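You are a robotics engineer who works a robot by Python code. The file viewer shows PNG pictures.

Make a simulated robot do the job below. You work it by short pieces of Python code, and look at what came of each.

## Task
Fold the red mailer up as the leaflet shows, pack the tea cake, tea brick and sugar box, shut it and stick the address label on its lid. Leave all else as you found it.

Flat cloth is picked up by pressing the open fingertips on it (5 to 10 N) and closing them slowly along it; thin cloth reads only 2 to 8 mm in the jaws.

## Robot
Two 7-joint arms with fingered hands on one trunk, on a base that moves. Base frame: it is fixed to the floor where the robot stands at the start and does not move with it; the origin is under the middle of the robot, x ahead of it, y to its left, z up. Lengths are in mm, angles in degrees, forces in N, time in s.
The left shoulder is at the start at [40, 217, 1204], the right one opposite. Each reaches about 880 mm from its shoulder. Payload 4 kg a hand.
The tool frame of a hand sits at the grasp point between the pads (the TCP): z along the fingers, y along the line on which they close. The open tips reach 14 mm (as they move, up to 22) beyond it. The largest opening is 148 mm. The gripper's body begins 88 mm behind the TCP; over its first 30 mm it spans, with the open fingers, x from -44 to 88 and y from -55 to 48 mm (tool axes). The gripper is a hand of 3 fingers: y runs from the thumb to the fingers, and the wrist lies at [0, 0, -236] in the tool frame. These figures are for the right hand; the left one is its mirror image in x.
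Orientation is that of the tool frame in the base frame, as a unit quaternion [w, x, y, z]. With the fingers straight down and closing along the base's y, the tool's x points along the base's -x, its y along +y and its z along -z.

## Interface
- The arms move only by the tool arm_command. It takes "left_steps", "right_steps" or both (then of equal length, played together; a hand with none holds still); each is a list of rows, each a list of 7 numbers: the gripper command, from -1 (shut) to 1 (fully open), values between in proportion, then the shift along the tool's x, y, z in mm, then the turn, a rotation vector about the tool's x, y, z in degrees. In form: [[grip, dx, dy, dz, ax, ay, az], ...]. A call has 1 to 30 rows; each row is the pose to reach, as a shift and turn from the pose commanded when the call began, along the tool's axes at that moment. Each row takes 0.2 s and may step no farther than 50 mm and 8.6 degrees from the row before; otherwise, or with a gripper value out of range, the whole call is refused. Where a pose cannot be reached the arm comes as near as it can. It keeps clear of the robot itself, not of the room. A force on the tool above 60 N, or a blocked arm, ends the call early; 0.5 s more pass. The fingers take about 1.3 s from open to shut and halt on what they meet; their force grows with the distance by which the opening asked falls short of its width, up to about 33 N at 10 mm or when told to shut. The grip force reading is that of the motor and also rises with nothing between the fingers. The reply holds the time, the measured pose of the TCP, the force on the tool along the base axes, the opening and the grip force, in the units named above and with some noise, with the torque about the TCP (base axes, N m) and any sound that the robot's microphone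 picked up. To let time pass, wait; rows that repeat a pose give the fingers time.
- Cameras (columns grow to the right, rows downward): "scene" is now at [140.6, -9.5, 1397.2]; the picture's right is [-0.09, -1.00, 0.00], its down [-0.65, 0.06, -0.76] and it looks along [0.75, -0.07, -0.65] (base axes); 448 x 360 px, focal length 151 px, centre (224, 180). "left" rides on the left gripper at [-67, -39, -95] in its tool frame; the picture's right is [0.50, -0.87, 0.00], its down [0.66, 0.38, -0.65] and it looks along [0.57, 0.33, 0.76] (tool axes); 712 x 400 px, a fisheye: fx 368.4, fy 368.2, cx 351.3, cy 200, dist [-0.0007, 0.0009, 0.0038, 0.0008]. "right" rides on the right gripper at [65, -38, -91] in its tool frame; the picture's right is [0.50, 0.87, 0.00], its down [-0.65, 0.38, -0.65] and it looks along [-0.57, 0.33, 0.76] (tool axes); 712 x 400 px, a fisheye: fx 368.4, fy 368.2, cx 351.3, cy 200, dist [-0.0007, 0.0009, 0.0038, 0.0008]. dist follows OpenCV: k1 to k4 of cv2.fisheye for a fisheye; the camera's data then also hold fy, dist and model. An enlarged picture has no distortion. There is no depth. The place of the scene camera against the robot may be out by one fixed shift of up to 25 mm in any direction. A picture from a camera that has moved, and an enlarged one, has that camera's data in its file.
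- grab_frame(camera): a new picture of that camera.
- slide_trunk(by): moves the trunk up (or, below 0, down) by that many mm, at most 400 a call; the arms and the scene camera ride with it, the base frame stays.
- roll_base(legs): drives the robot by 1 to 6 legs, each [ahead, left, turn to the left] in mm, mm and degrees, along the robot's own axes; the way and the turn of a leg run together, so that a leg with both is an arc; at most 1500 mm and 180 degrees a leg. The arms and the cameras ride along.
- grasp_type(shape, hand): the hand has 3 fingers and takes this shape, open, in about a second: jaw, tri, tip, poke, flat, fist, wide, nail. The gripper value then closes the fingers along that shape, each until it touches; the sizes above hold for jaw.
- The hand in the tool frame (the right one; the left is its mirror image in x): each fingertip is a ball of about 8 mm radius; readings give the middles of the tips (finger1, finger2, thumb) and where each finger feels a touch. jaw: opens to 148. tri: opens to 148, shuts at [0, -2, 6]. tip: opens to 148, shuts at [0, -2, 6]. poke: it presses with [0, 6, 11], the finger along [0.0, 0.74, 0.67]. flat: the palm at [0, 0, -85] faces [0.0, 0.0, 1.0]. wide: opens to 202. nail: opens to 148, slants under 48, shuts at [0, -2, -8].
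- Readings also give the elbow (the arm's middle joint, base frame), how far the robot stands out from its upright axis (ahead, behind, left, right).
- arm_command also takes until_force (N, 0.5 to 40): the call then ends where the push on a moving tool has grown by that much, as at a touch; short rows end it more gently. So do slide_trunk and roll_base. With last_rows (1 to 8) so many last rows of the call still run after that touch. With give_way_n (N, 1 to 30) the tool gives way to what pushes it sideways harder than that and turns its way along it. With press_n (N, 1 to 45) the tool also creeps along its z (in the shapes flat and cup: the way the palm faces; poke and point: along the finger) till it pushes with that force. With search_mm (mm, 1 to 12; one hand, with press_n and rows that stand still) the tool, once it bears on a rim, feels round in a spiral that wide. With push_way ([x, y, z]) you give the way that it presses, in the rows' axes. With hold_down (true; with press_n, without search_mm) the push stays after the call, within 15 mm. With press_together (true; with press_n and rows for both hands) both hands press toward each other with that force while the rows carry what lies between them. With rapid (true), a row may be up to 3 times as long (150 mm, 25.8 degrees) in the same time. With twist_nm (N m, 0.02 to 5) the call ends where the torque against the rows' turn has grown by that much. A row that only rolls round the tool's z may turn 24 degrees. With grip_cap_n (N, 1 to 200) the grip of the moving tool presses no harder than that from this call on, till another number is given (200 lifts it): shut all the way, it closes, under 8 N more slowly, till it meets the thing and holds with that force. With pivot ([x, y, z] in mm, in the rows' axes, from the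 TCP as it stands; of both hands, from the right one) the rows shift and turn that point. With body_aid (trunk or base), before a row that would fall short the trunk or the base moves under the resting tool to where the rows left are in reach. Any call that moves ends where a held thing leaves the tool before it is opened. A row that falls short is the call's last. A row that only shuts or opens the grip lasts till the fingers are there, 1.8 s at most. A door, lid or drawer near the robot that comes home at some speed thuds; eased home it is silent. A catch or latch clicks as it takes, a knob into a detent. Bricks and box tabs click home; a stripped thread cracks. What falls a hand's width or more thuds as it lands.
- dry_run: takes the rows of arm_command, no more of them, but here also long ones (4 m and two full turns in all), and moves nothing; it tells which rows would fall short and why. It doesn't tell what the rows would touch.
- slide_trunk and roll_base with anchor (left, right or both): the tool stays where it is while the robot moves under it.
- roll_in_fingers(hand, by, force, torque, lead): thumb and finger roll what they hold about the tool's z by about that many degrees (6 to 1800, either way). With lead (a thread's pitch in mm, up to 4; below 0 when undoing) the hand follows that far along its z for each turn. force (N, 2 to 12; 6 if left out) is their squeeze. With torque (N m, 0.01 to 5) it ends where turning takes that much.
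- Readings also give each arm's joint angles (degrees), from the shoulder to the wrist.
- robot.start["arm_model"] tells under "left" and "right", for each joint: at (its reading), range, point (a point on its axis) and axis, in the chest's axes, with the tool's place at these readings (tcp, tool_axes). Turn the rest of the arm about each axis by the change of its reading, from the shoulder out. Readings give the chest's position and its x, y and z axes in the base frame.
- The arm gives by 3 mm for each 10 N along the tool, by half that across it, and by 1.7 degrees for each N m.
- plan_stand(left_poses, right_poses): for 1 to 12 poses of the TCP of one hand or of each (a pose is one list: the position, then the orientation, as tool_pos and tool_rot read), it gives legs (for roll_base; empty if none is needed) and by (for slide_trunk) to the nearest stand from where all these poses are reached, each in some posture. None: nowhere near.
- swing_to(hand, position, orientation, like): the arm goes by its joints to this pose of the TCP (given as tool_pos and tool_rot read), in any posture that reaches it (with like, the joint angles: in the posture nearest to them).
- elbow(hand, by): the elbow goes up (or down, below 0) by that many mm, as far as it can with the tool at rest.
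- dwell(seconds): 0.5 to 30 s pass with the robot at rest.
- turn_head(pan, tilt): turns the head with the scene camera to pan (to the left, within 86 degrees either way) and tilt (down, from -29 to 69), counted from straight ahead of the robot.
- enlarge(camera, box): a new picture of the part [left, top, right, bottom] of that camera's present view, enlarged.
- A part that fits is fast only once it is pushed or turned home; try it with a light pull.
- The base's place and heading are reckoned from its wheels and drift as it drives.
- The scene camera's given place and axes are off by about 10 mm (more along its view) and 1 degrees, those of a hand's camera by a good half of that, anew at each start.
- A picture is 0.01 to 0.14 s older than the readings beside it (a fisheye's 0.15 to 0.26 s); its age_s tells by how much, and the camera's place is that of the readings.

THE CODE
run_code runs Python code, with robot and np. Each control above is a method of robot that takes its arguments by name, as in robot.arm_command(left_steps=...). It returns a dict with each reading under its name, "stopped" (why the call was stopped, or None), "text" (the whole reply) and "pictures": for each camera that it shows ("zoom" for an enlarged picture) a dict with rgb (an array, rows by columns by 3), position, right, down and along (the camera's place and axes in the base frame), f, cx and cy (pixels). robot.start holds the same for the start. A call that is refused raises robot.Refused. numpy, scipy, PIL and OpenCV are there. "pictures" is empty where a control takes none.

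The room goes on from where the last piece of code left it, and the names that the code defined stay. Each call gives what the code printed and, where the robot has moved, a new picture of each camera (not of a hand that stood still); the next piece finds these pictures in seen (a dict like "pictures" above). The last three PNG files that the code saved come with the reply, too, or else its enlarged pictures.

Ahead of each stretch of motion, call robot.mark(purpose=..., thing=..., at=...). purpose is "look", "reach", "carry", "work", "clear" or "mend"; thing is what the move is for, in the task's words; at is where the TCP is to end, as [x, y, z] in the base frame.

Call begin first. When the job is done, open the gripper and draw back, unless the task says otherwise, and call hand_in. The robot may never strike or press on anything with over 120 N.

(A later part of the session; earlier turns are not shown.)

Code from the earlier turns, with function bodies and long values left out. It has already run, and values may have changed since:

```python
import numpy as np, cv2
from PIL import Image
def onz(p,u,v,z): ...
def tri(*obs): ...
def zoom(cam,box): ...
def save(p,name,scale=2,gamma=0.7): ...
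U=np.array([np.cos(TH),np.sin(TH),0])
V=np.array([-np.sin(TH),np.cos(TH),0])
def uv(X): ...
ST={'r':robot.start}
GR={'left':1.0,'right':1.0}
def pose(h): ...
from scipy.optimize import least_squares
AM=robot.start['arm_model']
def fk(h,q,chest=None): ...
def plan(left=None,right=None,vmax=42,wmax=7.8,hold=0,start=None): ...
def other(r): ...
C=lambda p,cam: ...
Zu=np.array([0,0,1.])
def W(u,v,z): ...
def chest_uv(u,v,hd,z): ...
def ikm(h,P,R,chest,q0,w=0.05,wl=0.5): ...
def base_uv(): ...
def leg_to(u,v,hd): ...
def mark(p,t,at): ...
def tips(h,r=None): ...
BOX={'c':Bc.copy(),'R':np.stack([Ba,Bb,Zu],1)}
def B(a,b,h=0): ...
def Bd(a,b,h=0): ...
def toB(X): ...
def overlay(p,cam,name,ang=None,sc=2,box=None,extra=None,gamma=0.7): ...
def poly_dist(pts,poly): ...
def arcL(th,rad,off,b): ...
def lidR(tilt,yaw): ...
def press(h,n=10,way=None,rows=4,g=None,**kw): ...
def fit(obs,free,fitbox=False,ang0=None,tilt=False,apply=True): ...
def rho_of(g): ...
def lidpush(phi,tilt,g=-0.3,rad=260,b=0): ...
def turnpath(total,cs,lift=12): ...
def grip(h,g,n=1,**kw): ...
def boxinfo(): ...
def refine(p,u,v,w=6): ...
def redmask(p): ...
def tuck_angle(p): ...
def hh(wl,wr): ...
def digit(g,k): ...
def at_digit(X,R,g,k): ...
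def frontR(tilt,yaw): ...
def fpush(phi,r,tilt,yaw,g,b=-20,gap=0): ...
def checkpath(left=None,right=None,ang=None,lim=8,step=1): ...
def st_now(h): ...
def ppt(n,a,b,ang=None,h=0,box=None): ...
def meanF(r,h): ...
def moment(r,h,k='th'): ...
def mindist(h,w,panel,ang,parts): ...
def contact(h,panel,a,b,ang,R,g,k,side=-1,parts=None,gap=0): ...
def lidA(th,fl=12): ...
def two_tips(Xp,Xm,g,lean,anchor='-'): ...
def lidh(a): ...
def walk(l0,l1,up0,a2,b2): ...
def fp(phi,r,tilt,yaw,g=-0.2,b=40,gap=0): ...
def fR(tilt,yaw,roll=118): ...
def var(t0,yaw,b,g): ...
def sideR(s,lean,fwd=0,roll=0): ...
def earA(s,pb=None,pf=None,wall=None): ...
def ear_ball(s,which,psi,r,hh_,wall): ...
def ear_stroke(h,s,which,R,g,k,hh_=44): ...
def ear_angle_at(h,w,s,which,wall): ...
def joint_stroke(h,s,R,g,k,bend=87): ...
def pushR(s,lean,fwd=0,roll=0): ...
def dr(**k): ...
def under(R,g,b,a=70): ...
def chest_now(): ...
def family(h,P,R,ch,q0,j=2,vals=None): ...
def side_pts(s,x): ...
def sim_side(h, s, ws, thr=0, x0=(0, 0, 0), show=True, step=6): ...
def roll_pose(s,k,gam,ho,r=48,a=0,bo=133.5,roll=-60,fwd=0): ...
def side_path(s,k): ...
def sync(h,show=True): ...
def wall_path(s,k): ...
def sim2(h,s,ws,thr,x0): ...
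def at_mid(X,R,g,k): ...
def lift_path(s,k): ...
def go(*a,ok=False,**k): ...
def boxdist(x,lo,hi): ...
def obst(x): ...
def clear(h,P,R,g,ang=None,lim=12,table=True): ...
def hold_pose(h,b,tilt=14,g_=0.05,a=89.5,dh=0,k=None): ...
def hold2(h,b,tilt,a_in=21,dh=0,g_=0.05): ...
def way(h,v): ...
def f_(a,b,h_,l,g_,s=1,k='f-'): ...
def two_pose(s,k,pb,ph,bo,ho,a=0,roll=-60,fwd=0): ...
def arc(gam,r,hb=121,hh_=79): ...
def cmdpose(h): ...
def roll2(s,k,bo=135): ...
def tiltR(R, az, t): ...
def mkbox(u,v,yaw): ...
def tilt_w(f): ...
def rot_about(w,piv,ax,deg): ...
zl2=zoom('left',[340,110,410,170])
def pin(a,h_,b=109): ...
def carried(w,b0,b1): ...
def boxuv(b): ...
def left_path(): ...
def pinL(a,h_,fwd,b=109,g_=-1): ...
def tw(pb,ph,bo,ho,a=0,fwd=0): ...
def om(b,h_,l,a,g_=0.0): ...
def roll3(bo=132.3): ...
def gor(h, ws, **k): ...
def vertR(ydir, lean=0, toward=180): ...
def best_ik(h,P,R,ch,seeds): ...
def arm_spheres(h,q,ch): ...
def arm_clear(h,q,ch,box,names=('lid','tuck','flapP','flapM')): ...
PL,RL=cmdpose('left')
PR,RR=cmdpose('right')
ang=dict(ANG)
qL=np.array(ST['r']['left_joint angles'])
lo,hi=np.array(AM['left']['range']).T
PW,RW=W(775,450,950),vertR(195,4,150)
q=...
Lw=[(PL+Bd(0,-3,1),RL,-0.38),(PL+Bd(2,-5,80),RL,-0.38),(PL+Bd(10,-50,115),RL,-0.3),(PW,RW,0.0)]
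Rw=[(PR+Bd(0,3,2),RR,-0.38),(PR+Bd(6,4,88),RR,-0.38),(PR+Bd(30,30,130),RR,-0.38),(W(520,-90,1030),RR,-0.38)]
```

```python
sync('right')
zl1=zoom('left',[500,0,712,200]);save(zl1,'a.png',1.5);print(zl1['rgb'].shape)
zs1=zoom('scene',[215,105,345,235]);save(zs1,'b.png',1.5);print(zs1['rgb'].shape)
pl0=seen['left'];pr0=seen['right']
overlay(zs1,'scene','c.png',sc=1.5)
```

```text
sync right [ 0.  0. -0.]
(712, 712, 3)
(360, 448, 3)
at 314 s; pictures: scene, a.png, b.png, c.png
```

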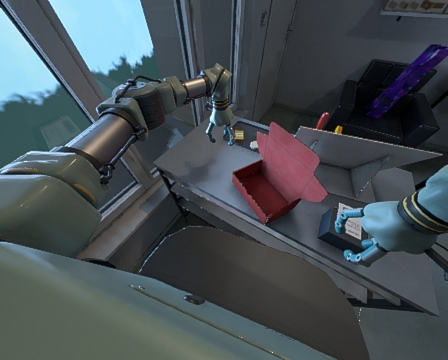

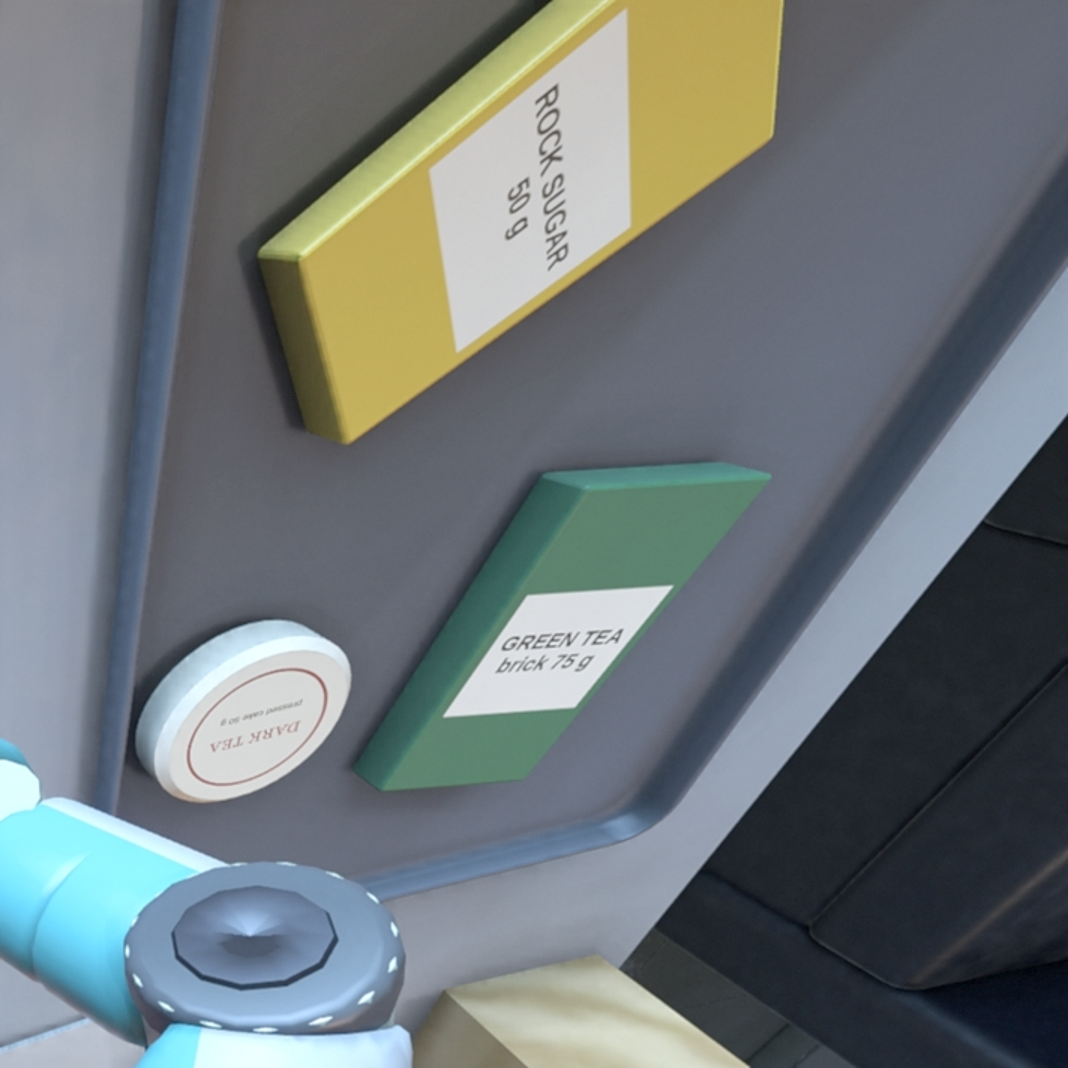

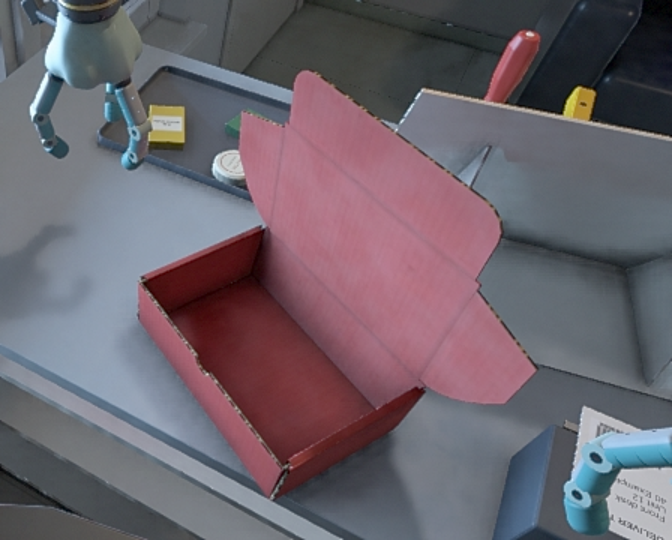

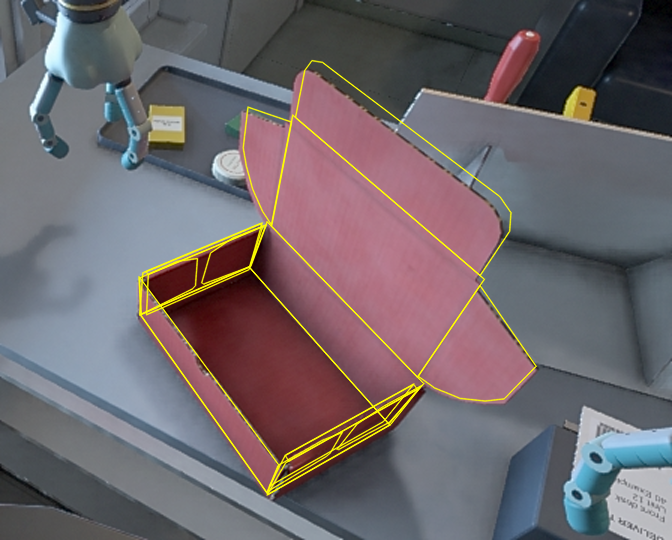

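```python
obs=[(zs1,'scene',1.5,[('base',78,-122.5,138,316),('base',78,122.5,273,499),('base',-78,122.5,393,431),('flapP',-277,178,539,369),('flapP',-223,178,503,404),('flapM',-277,-178,243,112),('lid',-310,-113,286,125),('lid',-310,113,480,285),('tuck',-373,-103,301,71),('tuck',-373,103,499,220)]),
(pl0,'left',1,[('base',79,-122.5,257,204),('base',-79,-122.5,424,223),('sideM',-79,-198.5,446,288),('sideM',79,-198.5,243,272)]),
(pr0,'right',1,[('base',79,122.5,432,187),('base',-79,122.5,288,196),('sideP',79,198.5,444,236),('sideP',-79,198.5,276,244)])]
fit(obs,['lid','tuck'],True);print(boxuv() if 'boxuv' in globals() else '')
q=C(zl1,'left')
def P_(x,y,z,q=q,s=1.5):return uv(onz(q,(x+.5)/s-.5,(y+.5)/s-.5,z))
for zf in (804,806):
    print('floor',zf)
    print('sugar bottom',P_(259,255,zf),P_(305,430,zf),' top',[ (z,P_(300,259,z)[:2].round(1),P_(345,444,z)[:2].round(1),P_(774,135,z)[:2].round(1)) for z in (zf+14,zf+18,zf+22)])
    print('brick bottom',P_(541,476,zf),P_(354,770,zf),P_(718,463,zf),' top',[ (z,P_(584,488,z)[:2].round(1),P_(382,791,z)[:2].round(1),P_(773,477,z)[:2].round(1),P_(526,778,z)[:2].round(1)) for z in (zf+14,zf+18,zf+22)])
    print('cake ring',[(z,P_(258,727,z)[:2].round(1)) for z in (zf+14,zf+18,zf+22)])
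zl2=zoom('left',[535,70,625,160]);save(zl2,'a.png',1.2)
```

```text
{'lid': 13.4, 'tuck': 2.7} box [-3.6 -2.   0.8] res [ 2.2  2.5 -1.9 -0.8 -1.6 -5.  -3.6  2.3  1.8 -1.6 -0.8 -0.8  0.3 -4.9  0.6  0.3 -1.2 -2.3  1.4  2.4  0.6  2.  -2.4  3.  -5.   1.9  4.6  2.9 -2.7
  0.4  3.1 -0.3 -3.9  0.8  3.8  0.9]
Traceback (most recent call last):
  File "code193", line 4, in <module>
    fit(obs,['lid','tuck'],True);print(boxuv() if 'boxuv' in globals() else '')
                                       ~~~~~^^
TypeError: boxuv() missing 1 required positional argument: 'b'
at 314 s; pictures: none, as the robot has not moved
```

```python
print(boxuv(BOX))
q=C(zl1,'left')
def P_(x,y,z,q=q,s=1.5):return uv(onz(q,(x+.5)/s-.5,(y+.5)/s-.5,z))
for zf in (804,806):
    print('floor',zf)
    print('sugar bottom',P_(259,255,zf),P_(305,430,zf),' top',[ (z,P_(300,259,z)[:2].round(1),P_(345,444,z)[:2].round(1),P_(774,135,z)[:2].round(1)) for z in (zf+14,zf+18,zf+22)])
    print('brick bottom',P_(541,476,zf),P_(354,770,zf),P_(718,463,zf),' top',[ (z,P_(584,488,z)[:2].round(1),P_(382,791,z)[:2].round(1),P_(773,477,z)[:2].round(1),P_(526,778,z)[:2].round(1)) for z in (zf+14,zf+18,zf+22)])
    print('cake ring',[(z,P_(258,727,z)[:2].round(1)) for z in (zf+14,zf+18,zf+22)])
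zl2=zoom('left',[535,70,625,160]);save(zl2,'a.png',1.2)
```

```text
[684.9 192.2 -29.2]
floor 804
sugar bottom [949.3 479.9 804. ] [972.  435.7 804. ]  top [(818, array([949.7, 479.7]), array([973.1, 434.8]), array([1049.6,  474.7])), (822, array([946.9, 480.7]), array([969.9, 436.6]), array([1045. ,  475.8])), (826, array([944.1, 481.7]), array([966.6, 438.4]), array([1040.4,  476.8]))]
brick bottom [1046.6  402.7  804. ] [1025.3  305.7  804. ] [1099.9  391.1  804. ]  top [(818, array([1045.9,  403.2]), array([1025.4,  305.5]), array([1100.9,  390.4]), array([1078.8,  294.1])), (822, array([1041.3,  405.6]), array([1021.2,  309.6]), array([1095.4,  393. ]), array([1073.7,  298.4])), (826, array([1036.7,  407.9]), array([1017. ,  313.7]), array([1089.9,  395.6]), array([1068.5,  302.6]))]
cake ring [(818, array([971.8, 349.3])), (822, array([968.6, 352.6])), (826, array([965.4, 355.9]))]
floor 806
sugar bottom [948.  480.3 806. ] [970.5 436.5 806. ]  top [(820, array([948.3, 480.2]), array([971.5, 435.7]), array([1047.3,  475.2])), (824, array([945.5, 481.2]), array([968.3, 437.5]), array([1042.7,  476.3])), (828, array([942.6, 482.1]), array([965. , 439.2]), array([1038.1,  477.3]))]
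brick bottom [1044.5  403.8  806. ] [1023.4  307.7  806. ] [1097.3  392.3  806. ]  top [(820, array([1043.6,  404.4]), array([1023.3,  307.5]), array([1098.2,  391.7]), array([1076.2,  296.2])), (824, array([1039. ,  406.7]), array([1019.1,  311.6]), array([1092.6,  394.3]), array([1071.1,  300.5])), (828, array([1034.5,  409.1]), array([1014.9,  315.7]), array([1087.1,  396.8]), array([1066. ,  304.8]))]
cake ring [(820, array([970.2, 350.9])), (824, array([967. , 354.2])), (828, array([963.8, 357.5]))]
at 314 s; pictures: a.png
```

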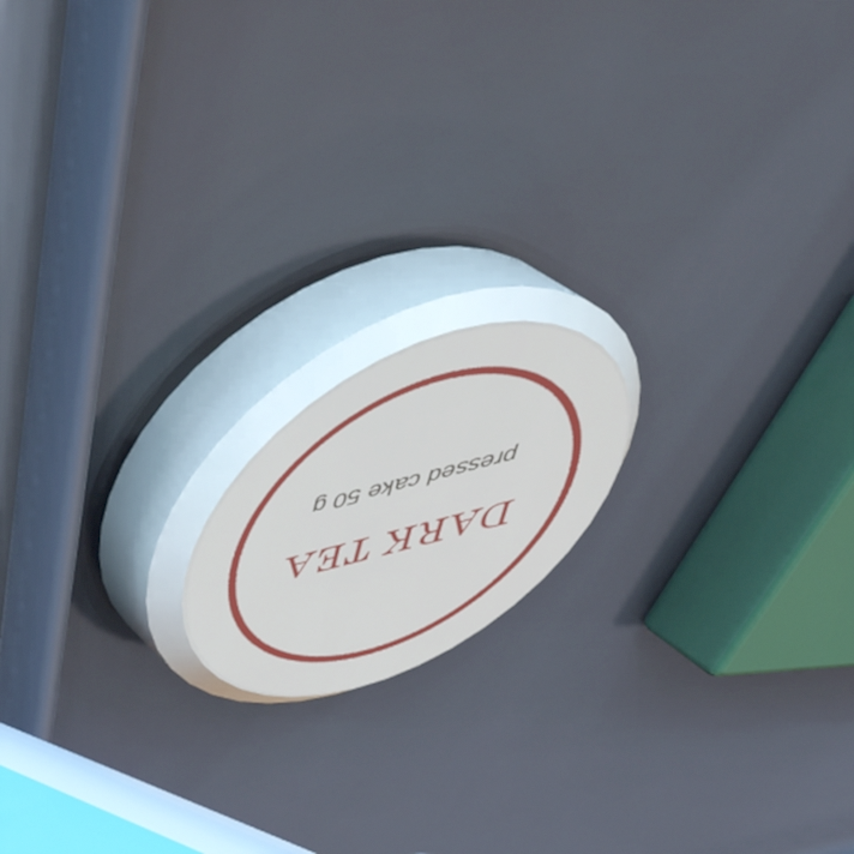

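```python
q2=C(zl2,'left')
def circ(pts,z,q=q2,s=1.2):
    X=np.array([P_(x,y,z,q,s)[:2] for x,y in pts]);f=lambda p:np.linalg.norm(X-p[:2],axis=1)-p[2]
    s_=least_squares(f,[*X.mean(0),30]);return s_.x.round(1),np.abs(s_.fun).max().round(2)
sh=[(500,286),(400,312),(300,372),(200,470),(147,590),(170,670),(590,298),(638,380)];lw=[(450,246),(350,268),(250,322),(150,422),(100,540),(510,257),(118,612)];ring=[(490,370),(578,440),(232,590),(310,658),(400,393),(300,466),(450,609),(540,523)]
for z in (806,808,810,816,818,820,822,824):print(z,'shoulder',circ(sh,z),'low',circ(lw,z),'ring',circ(ring,z))
for z in (812,816):print('rim',z,[P_(x,y,z)[:2].round(1) for x,y in [(195,10),(150,400),(110,780),(400,885),(600,830),(850,470),(1050,215)]])
zs2=zoom('scene',[228,122,272,158]);save(zs2,'a.png',2)
```

```text
806 shoulder (array([978.6, 340.7,  32.1]), np.float64(0.37)) low (array([968.7, 351. ,  30.3]), np.float64(0.09)) ring (array([980.9, 338.5,  22.1]), np.float64(0.63))
808 shoulder (array([977. , 342.3,  31.9]), np.float64(0.36)) low (array([967.2, 352.6,  30. ]), np.float64(0.09)) ring (array([979.3, 340.1,  21.9]), np.float64(0.62))
810 shoulder (array([975.4, 344. ,  31.6]), np.float64(0.36)) low (array([965.7, 354.1,  29.7]), np.float64(0.09)) ring (array([977.7, 341.8,  21.7]), np.float64(0.61))
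816 shoulder (array([970.7, 348.9,  30.8]), np.float64(0.35)) low (array([961.2, 358.8,  29. ]), np.float64(0.08)) ring (array([972.9, 346.8,  21.2]), np.float64(0.6))
818 shoulder (array([969.1, 350.5,  30.5]), np.float64(0.35)) low (array([959.7, 360.3,  28.7]), np.float64(0.08)) ring (array([971.3, 348.4,  21. ]), np.float64(0.59))
820 shoulder (array([967.5, 352.2,  30.2]), np.float64(0.34)) low (array([958.2, 361.9,  28.5]), np.float64(0.08)) ring (array([969.7, 350.1,  20.8]), np.float64(0.59))
822 shoulder (array([965.9, 353.8,  29.9]), np.float64(0.34)) low (array([956.7, 363.4,  28.2]), np.float64(0.08)) ring (array([968.1, 351.7,  20.6]), np.float64(0.58))
824 shoulder (array([964.3, 355.5,  29.7]), np.float64(0.34)) low (array([955.2, 365. ,  27.9]), np.float64(0.08)) ring (array([966.4, 353.4,  20.4]), np.float64(0.58))
rim 812 [array([921.1, 526.4]), array([923.1, 457.8]), array([928. , 337.8]), array([1057.7,  242.5]), array([1131.7,  247.5]), array([1132.1,  382. ]), array([1138.4,  437.7])]
rim 816 [array([918.8, 526.5]), array([920.8, 459.2]), array([925.6, 341.2]), array([1053.1,  247.6]), array([1125.8,  252.5]), array([1126.2,  384.6]), array([1132.3,  439.3])]
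at 314 s; pictures: a.png
```

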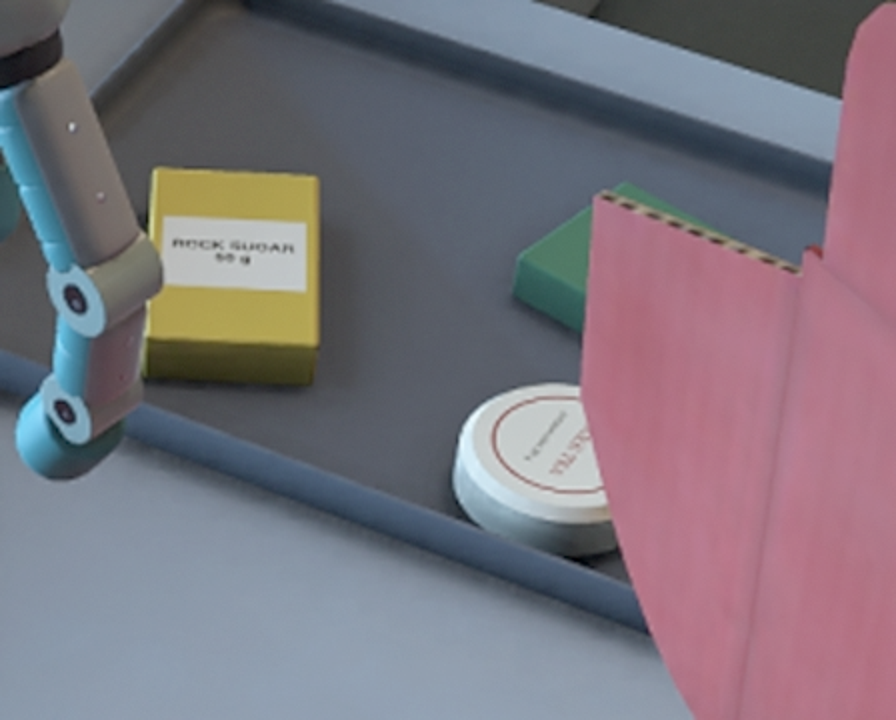

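```python
qs=C(zs2,'scene');f=lambda x,s:(x+.5)/s-.5
for nm,a,b in [('sug NR',(319,347),(345,444)),('sug FR',(319,177),(774,135)),('sug NL',(146,340),(300,259)),('brick NL',(518,257),(584,488)),('brick FL',(626,183),(773,477)),('cake',(556,444),(258,727))]:
    X,e=tri((qs,f(a[0],2),f(a[1],2)),(q,f(b[0],1.5),f(b[1],1.5)));print(nm,uv(X).round(1),e)
```

```text
sug NR [975.4 433.6 814.5] [0.5, 0.5]
sug FR [1054.   473.7  812.4] [1.3, 1.3]
sug NL [951.7 479.1 814.1] [0.7, 0.7]
brick NL [1047.8  401.9  814.4] [1.4, 1.4]
brick FL [1101.5  389.5  814.6] [2.5, 2.5]
cake [967.4 352.9 820.5] [1.9, 1.9]
at 314 s; pictures: none, as the robot has not moved
```

```python
print(ST['r']['left_fingertips'],base_uv())
leg=leg_to(268,248,-35);print(leg)
mark('reach','tea cake',W(968,352,815))
r=other(robot.roll_base(legs=[leg],anchor='left'));print(base_uv())
```

```text
[[-38.6, 21.3, 6.4], [38.8, 21.9, 5.9], [0.0, -44.7, 6.5]] (np.float64(174.0390015210699), np.float64(89.39869098342004), 13.4)
[64.4778411097885, 178.66354459492402, -48.4]
left pos [857.3 246.4 950.4] uv [776.1 439.7 950.4] F [0.7 0.3 0.7] w 73.8 gf 0.1 elb [ 641.  696. 1243.] q [  67.   96.  -80.  129. -126.   90.   59.]
right pos [ 341.6 -208.3 1015.8] uv [ 380.8 -122.8 1015.8] F [0.4 0.  0.5] w 46.4 gf 0.1 elb [ 178. -316. 1246.] q [  92.   57.  -88.  144. -124.  112.  129.]
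t 321.1 stopped None ['stops so far: 1, the hardest at 86 N']
base [315.1, 181.4, -49.6] chest [321.1, 178.3, 1237.4] [-408.0, 97.0]
(np.float64(264.04677291384667), np.float64(249.94653771113434), -36.1)
at 321 s; pictures: scene, right, left
```

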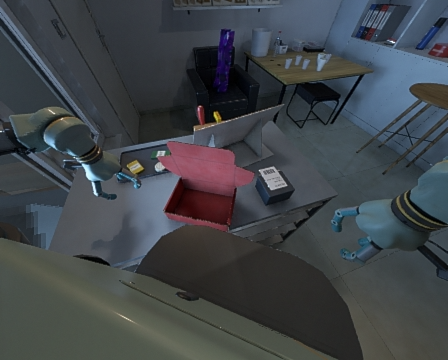

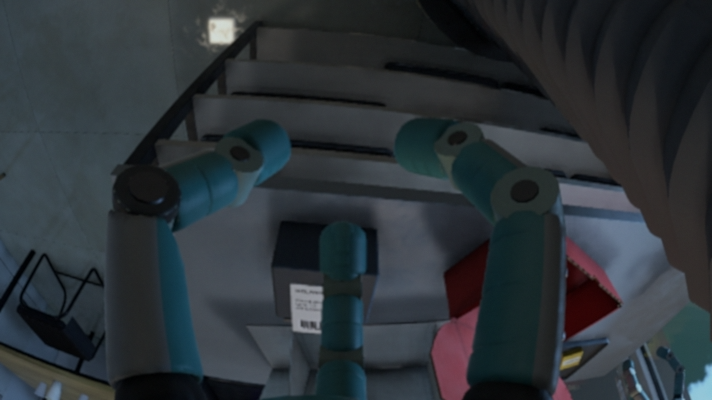

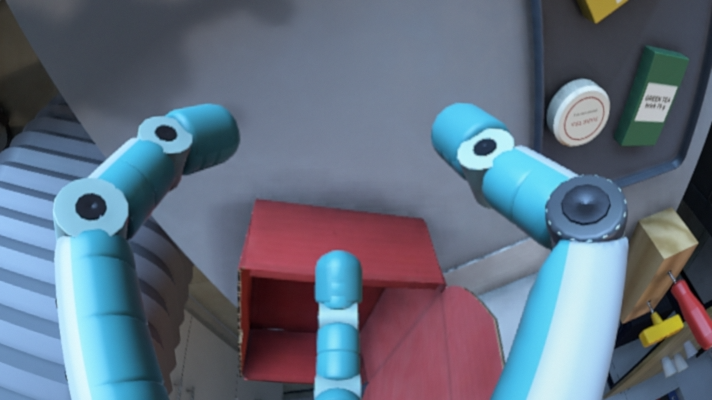

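```python
r=other(robot.slide_trunk(by=-45))
def ortho(p,cam,u0,u1,v0,v1,z,res=3,gamma=0.7):
    # top view: picture up = +u, picture left = +v
    q=C(p,cam);us=np.arange(u1,u0,-1/res);vs=np.arange(v1,v0,-1/res)
    X=us[:,None,None]*U+vs[None,:,None]*V+z*Zu-q['position'];x=X@q['right'];y=X@q['down'];zz=X@q['along']
    if p.get('dist') is not None and np.any(p.get('dist')):
        r_=np.hypot(x,y);th=np.arctan2(r_,zz);k=p['dist'];td=th*(1+k[0]*th**2+k[1]*th**4+k[2]*th**6+k[3]*th**8);mx=q['cx']+q['f']*td*x/r_;my=q['cy']+q['f']*td*y/r_
    else:mx=q['cx']+q['f']*x/zz;my=q['cy']+q['f']*y/zz
    im=cv2.remap((255*(p['rgb']/255.)**gamma).astype(np.uint8),mx.astype(np.float32),my.astype(np.float32),cv2.INTER_CUBIC)
    for u in range(int(np.ceil(u0/20)*20),int(u1),20):cv2.line(im,(0,int((u1-u)*res)),(8,int((u1-u)*res)),(255,255,0));cv2.putText(im,str(u),(10,int((u1-u)*res)+4),0,.4,(255,255,0))
    for v in range(int(np.ceil(v0/20)*20),int(v1),20):cv2.line(im,(int((v1-v)*res),0),(int((v1-v)*res),8),(255,255,0));cv2.putText(im,str(v),(int((v1-v)*res)-12,20),0,.4,(255,255,0))
    return im
zl3=zoom('left',[500,20,712,232])
a=ortho(zl1,'left',900,1140,260,540,818);b=ortho(zl3,'left',900,1140,260,540,818)
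Image.fromarray(np.vstack([a,b])).save('a.png');save(zl3,'b.png',1)
```

```text
left pos [857.1 246.6 904.5] uv [775.9 439.9 904.5] F [-0.3 -0.4  1. ] w 73.8 gf 0.0 elb [ 643.  696. 1204.] q [  66.   95.  -80.  129. -126.   89.   59.]
right pos [ 342.6 -208.9  971.4] uv [ 381.9 -123.1  971.4] F [-0.4 -0.4 -0.7] w 46.4 gf 0.0 elb [ 180. -318. 1201.] q [  91.   57.  -88.  144. -124.  112.  129.]
t 322.4 stopped None ['stops so far: 1, the hardest at 86 N']
base [315.0, 181.4, -49.6] chest [320.9, 177.1, 1194.9] [-363.0, 142.0]
at 322 s; pictures: scene, right, left, a.png, b.png
```

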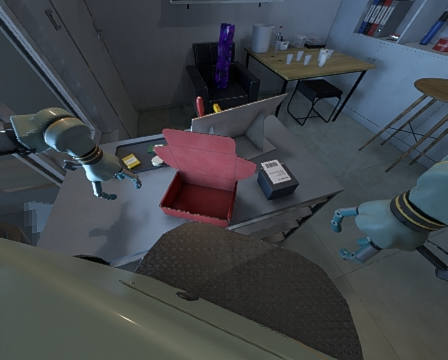

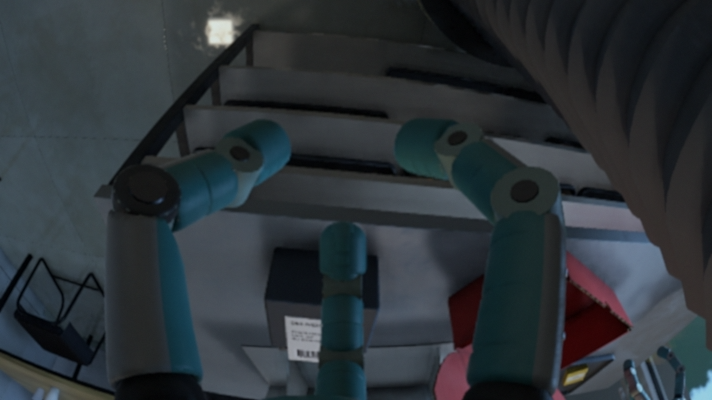

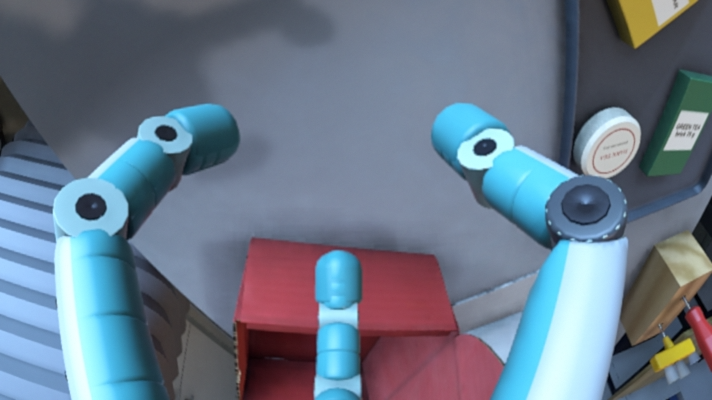

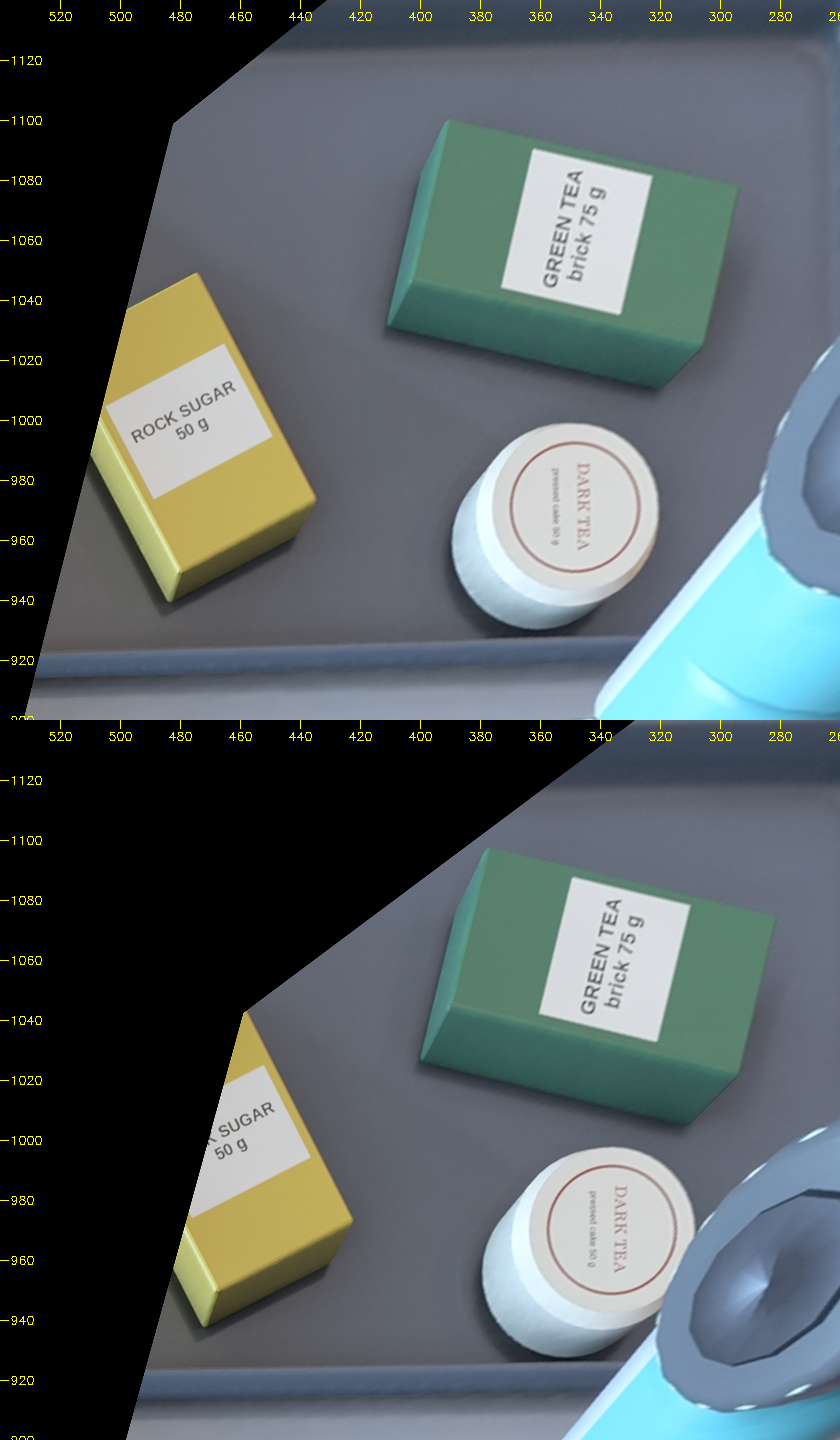

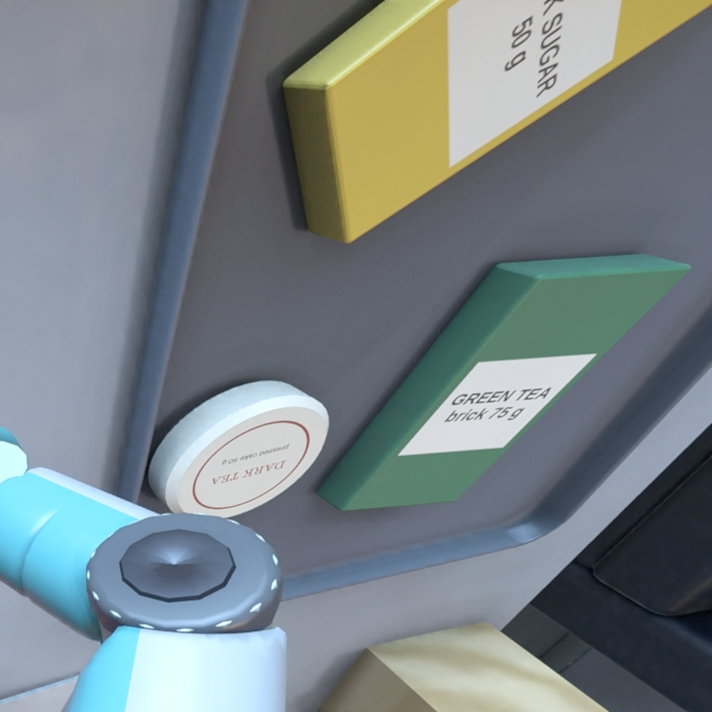

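```python
zs3=zoom('scene',[145,115,275,240]);overlay(zs3,'scene','a.png',sc=2);pl1=seen['left'];overlay(pl1,'left','b.png',sc=1.5)
```

```text
at 322 s; pictures: a.png, b.png
```

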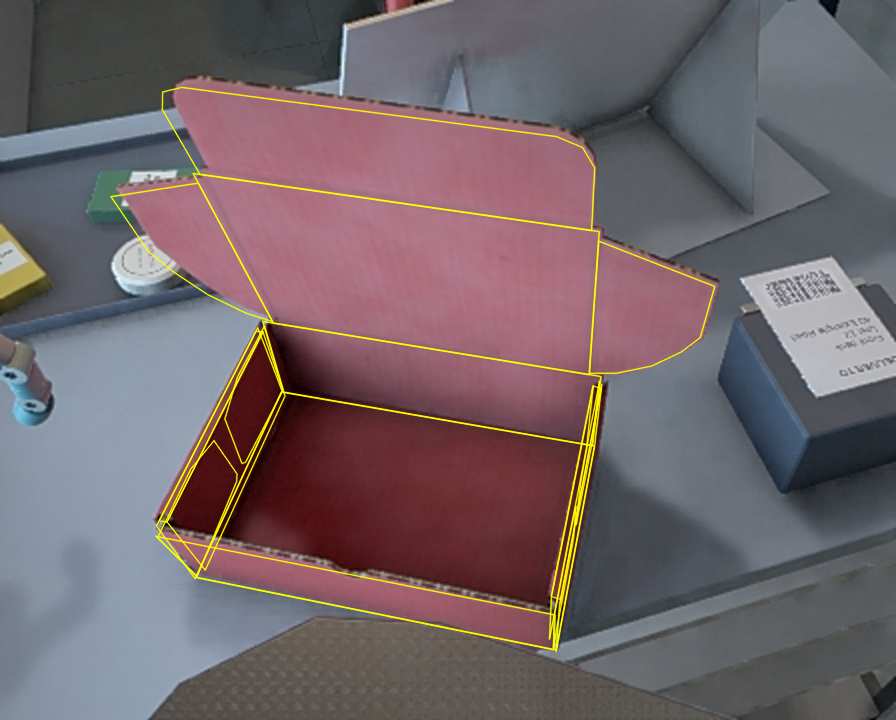

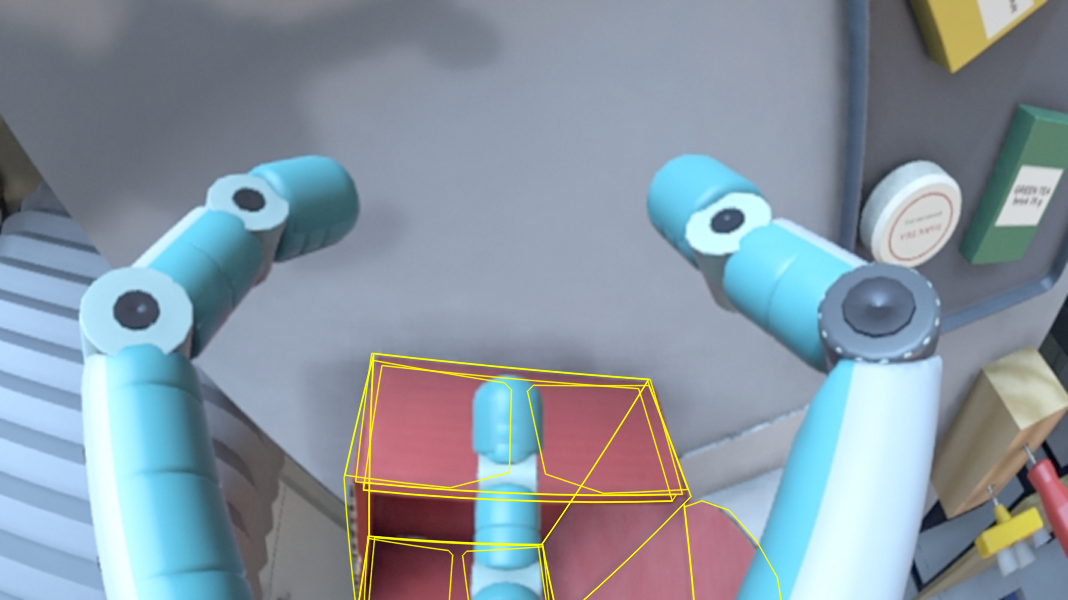

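```python
obs=[(zs3,'scene',2,[('base',78,-122.5,196,577),('base',78,122.5,557,648),('front',152.3,-121,160,526),('front',152.3,121,553,608),('sideM',79,-198.5,156,517),('sideM',-79,-198.5,263,322),('sideP',-79,198.5,607,383),('lid',-155,-113,274,321),('lid',-155,113,592,373),('lid',-310,-113,203,168),('lid',-310,113,599,227),('flapP',-277,178,719,282),('flapP',-223,178,703,340),('flapM',-277,-178,117,187)]),
(pl1,'left',1.5,[('base',79,-122.5,376,358),('base',-79,-122.5,652,382),('sideM',79,-198.5,354,482),('sideM',-79,-198.5,687,498)])]
fit(obs,['lid','front','back'],True);print(boxuv(BOX))
RK=vertR(182,5,122);cake=W(967,340,815)
Lw=[(W(900,395,895),RK,0.0),(cake+Zu*38,RK,0.0)]
checkpath(Lw);d=dr(left=Lw);print(d)
if 'every row' in d:
    mark('reach','tea cake',cake);go(left=Lw,vmax=35,hold=1)
    zk=zoom('left',[200,20,500,320]);Image.fromarray(np.hstack([ortho(zk,'left',900,1040,270,410,z,4) for z in (818,822)])).save('a.png');save(zk,'b.png',1.2)
```

```text
{'lid': 11.4, 'front': 87.6, 'back': 85.6} box [ 0.5 -1.8 -0.6] res [ 1.  -3.1 -0.7  0.8  0.   0.1  1.7  0.2  1.6  2.8 -1.2  1.8 -2.   0.6  1.8 -0.2 -0.4  1.4 -2.  -1.4  2.1 -0.2 -0.7  0.8 -0.  -1.9  0.4  1.7  0.5
 -2.3  0.6 -0.4  3.6 -0.  -0.9 -1.4]
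[685.9 190.6 -29.9]
10 steps
   (8, ['l:TRAY:f2tip=24'])
   (9, ['l:TRAY:f2tip=13'])
every row is in reach
left pos [1018.9  103.3  852. ] uv [966.6 338.3 852. ] F [0.2 0.6 0.4] w 73.8 gf 0.1 elb [ 753.  551. 1132.] q [  68.   64.  -76.   79. -125.   92.   25.]
t 325.0 stopped None ["left joints allow a turn about the tool's z of: [200.0, -170.0]", 'stops so far: 1, the hardest at 86 N']
at 325 s; pictures: scene, left, a.png, b.png
```

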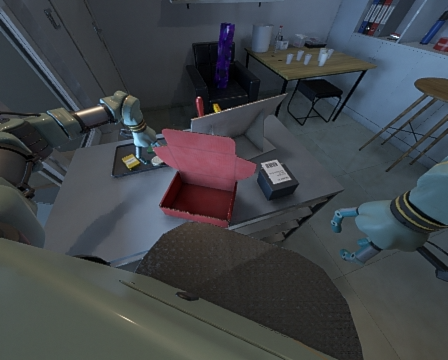

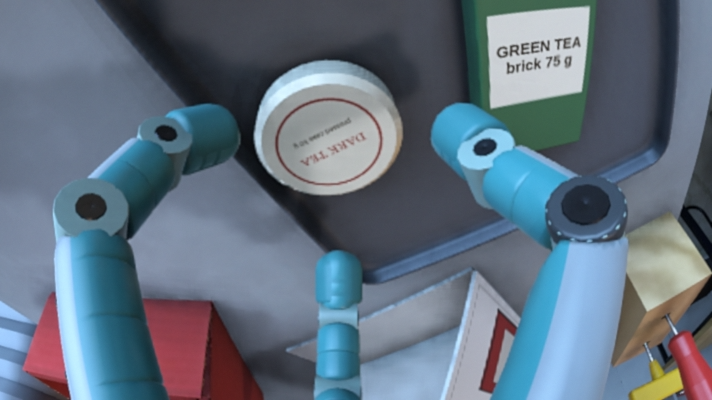

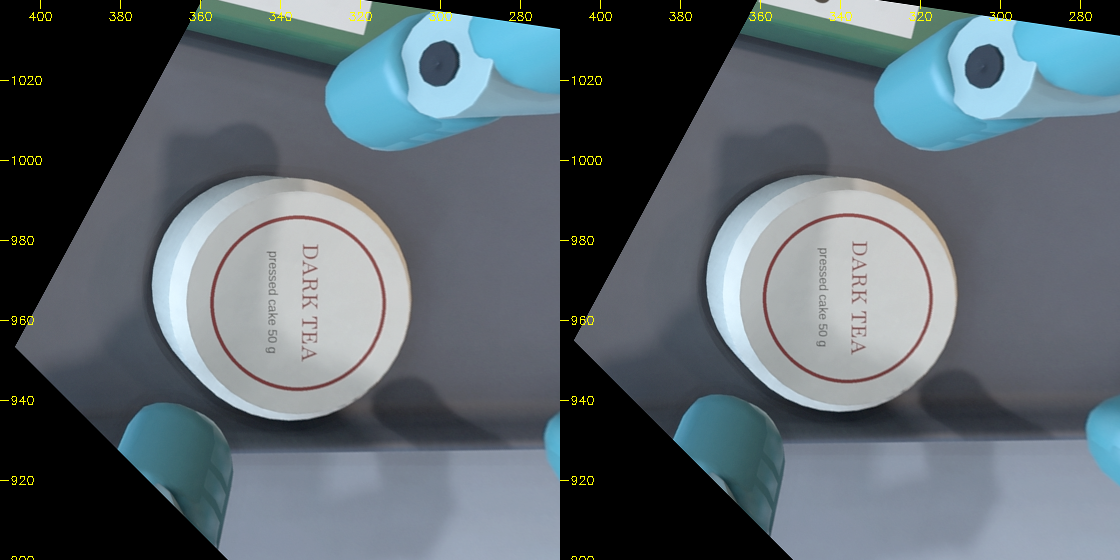

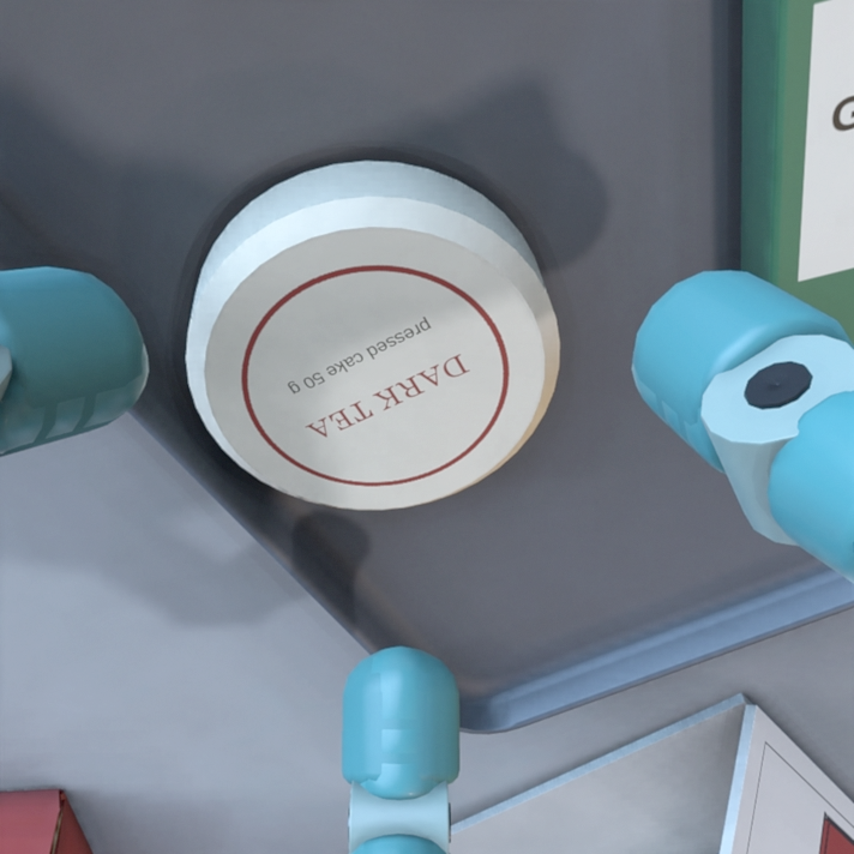

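```python
RK=vertR(181,3,121);cake=W(966.5,338.3,819)
Lw=[(cake+Zu*18,RK,-0.05),(cake+Zu*6,RK,-0.05)]
go(left=Lw,vmax=14)
r=go(left=[(cake-Zu*3,RK,-0.05)],vmax=2.5,until_force=1.8)
print([uv(t).round(1) for t in tips('left')],r['left_touch'])
```

```text
left pos [1017.8   99.8  823.8] uv [966.4 334.6 823.8] F [-0.1 -0.1 -0.3] w 70.4 gf 0.2 elb [ 756.  537. 1120.] q [  66.   61.  -77.   76. -125.   91.   24.]
t 326.1 stopped None ["left joints allow a turn about the tool's z of: [200.0, -170.0]", 'stops so far: 1, the hardest at 86 N']
left pos [1017.6  100.5  821.2] uv [966.  335.3 821.2] F [-0.6 -0.9  1.1] w 70.2 gf 0.0 elb [ 759.  537. 1117.] q [  66.   61.  -77.   75. -125.   90.   24.]
t 327.3 stopped stopped in row 4 (left hand): the force on the tool changed by as much as was asked; the commanded pose now lies on the row's line, as far along as the tool got ['left_touch: [[-38.0, 21.2, 15.6], -, -]', "left joints allow a turn about the tool's z of: [200.0, -170.0]", 'stops so far: 1, the hardest at 86 N', "stopped in row 4 (left hand): the force on the tool changed by as much as was asked; the commanded pose now lies on the row's line, as far along as the tool got"]
[array([943.8, 371. , 812.8]), array([945.1, 297.4, 816.3]), array([1009.1,  335.9,  816.2])] [[-38.0, 21.2, 15.6], None, None]
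at 327 s; pictures: scene, left
```

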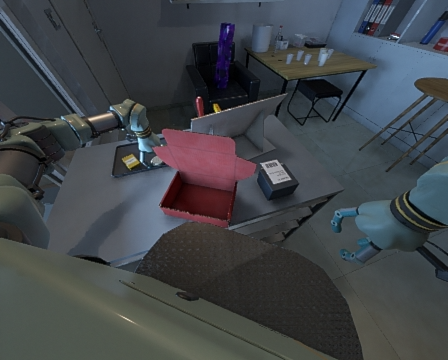

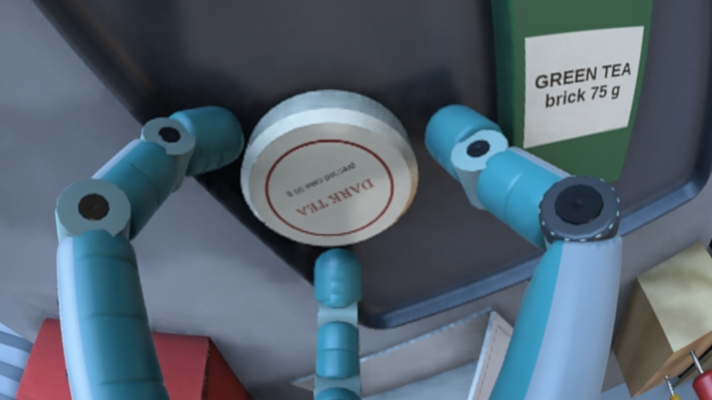

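```python
sync('left');P,R=cmdpose('left');print(uv(P))
Pm=pose('left')[0];tgt=P+(W(966,338,822)-Pm)
r=go(left=[(tgt,RK,-0.15)])
r=grip('left',-1,1,grip_cap_n=11);r=grip('left',-1,2)
print([uv(t).round(1) for t in tips('left')],r['left_touch'])
```

```text
sync left [ 0.  0. -0.]
[966.  335.3 821.2]
left pos [1019.8  102.8  822.1] uv [967.6 338.  822.1] F [-0.3 -0.2  0.8] w 59.3 gf 0.1 elb [ 757.  538. 1120.] q [  66.   62.  -77.   75. -125.   90.   24.]
t 328.1 stopped None ['left_touch: [[-23.9, 14.7, 5.9], [24.6, 14.9, 4.7], [0.6, -29.8, 6.9]]', "left joints allow a turn about the tool's z of: [200.0, -170.0]", 'stops so far: 1, the hardest at 86 N']
left pos [1019.6  103.2  821.9] uv [967.3 338.4 821.9] F [-0.7 -0.4 -0.5] w 55.9 gf 11.0 elb [ 757.  538. 1120.] q [  66.   62.  -77.   75. -125.   90.   24.]
t 328.7 stopped None ['left_mean force: [-0.5, -0.04, 0.6]', 'left_touch: [[-25.1, 15.2, 5.7], [25.3, 15.8, 4.8], [1.4, -30.5, 6.0]]', 'right_mean force: [0.15, 0.08, -0.24]', "left joints allow a turn about the tool's z of: [200.0, -170.0]", 'stops so far: 1, the hardest at 86 N']
left pos [1019.5  103.1  821.9] uv [967.3 338.2 821.9] F [0.5 0.  0.7] w 56.1 gf 11.1 elb [ 757.  538. 1120.] q [  66.   62.  -77.   75. -125.   90.   24.]
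t 329.1 stopped None ['left_mean force: [-0.01, 0.08, 0.5]', 'left_touch: [[-24.5, 15.1, 5.0], [25.8, 15.4, 5.1], [0.4, -29.8, 5.7]]', 'right_mean force: [-0.08, -0.04, 0.36]', "left joints allow a turn about the tool's z of: [200.0, -170.0]", 'stops so far: 1, the hardest at 86 N']
[array([949.6, 367.7, 815.4]), array([950.6, 307.3, 817.1]), array([1003.,  339.,  817.])] [[-24.5, 15.1, 5.0], [25.8, 15.4, 5.1], [0.4, -29.8, 5.7]]
at 329 s; pictures: scene, left
```

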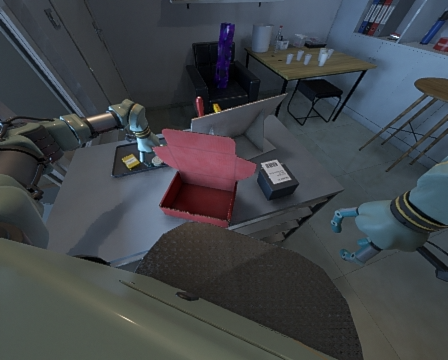

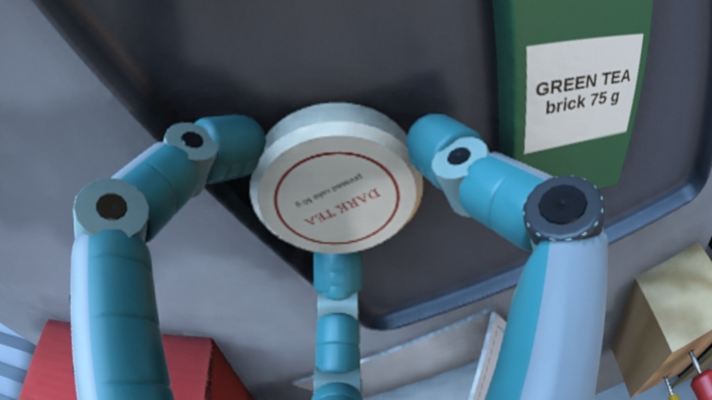

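```python
def armpath(h,ws,show=True):
    seq,st=plan(*( (ws,None) if h=='left' else (None,ws)),40,7.8,0,{k:cmdpose(k) for k in ('left','right')});q=np.array(ST['r'][h+'_joint angles']);ch=chest_now();lo,hi=np.array(AM[h]['range']).T;o=[]
    for w in seq[h]:
        q,e,ea=ikm(h,w[0],w[1],ch,q);o.append((round(e),int(np.minimum(q-lo,hi-q).min()),arm_clear(h,q,ch,BOX)))
    print('err',max(x[0] for x in o),'margin',min(x[1] for x in o),'clear',min(x[2] for x in o),'last q',q.round())
P,R=cmdpose('left');yaw=boxuv(BOX)[2]
RP=vertR(240+yaw,7,180+yaw);RM=vertR(195,4,135)
def cw(g):return [(P+Zu*35,R,g),(W(900,395,915),vertR(188,3,128),g),(B(5,-215,128),RM,g),(B(5,-100,128),RP,g),(B(-8,-10,105),RP,g),(B(-28,0,55),RP,g),(B(-32,0,30),RP,g)]
GR['left']=-0.27;checkpath(cw(-0.27),lim=14);GR['left']=-1
armpath('left',cw(-1));print(dr(left=cw(-1)))
```

```text
26 steps
   (0, ['l:TRAY:f2tip=2'])
   (1, ['l:TRAY:f2tip=19'])
   (22, ['l:tuck+:wrist=7'])
   (23, ['l:tuck+:wrist=-0'])
   (24, ['l:tuck+:wrist=-0'])
   (25, ['l:base+:f2tip=12', 'l:tuck+:wrist=-0'])
err 0 margin 6 clear (-7, 'tuck', 'wrist') last q [  73.   47.  -95.  125. -147.   99.  116.]
every row is in reach
at 329 s; pictures: scene
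```

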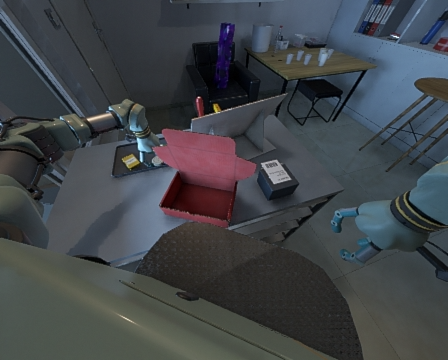

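```python
RP=vertR(240+yaw,9.5,180+yaw)
def cw(g):return [(P+Zu*35,R,g),(W(900,395,915),vertR(188,3,128),g),(B(5,-215,128),RM,g),(B(5,-100,128),vertR(205,6,150),g),(B(-6,-10,105),RP,g),(B(-24,0,55),RP,g),(B(-28,0,30),RP,g)]
armpath('left',cw(-1));d=dr(left=cw(-1));print(d)
if 'every row' in d:
    mark('carry','tea cake',B(-29,0,20));go(left=cw(-1),vmax=35)
    print(toB(pose('left')[0]))
```

```text
err 0 margin 6 clear (7, 'tuck', 'wrist') last q [  76.   48. -100.  128. -149.   96.  122.]
every row is in reach
left pos [731.3   6.3 835.8] uv [709.6 176.8 835.8] F [ 0.1 -1.1 -0.5] w 56.1 gf 10.8 elb [ 765.  461. 1072.] q [  62.   48.  -81.  129. -158.  111.  109.]
t 333.7 stopped None ['left_touch: [[-25.3, 15.5, 6.6], [25.9, 14.5, 4.5], [0.9, -30.3, 6.1]]', "left joints allow a turn about the tool's z of: [330.0, -70.0]", 'stops so far: 1, the hardest at 86 N']
[-27.4   0.1  31.6]
at 334 s; pictures: scene, left
```

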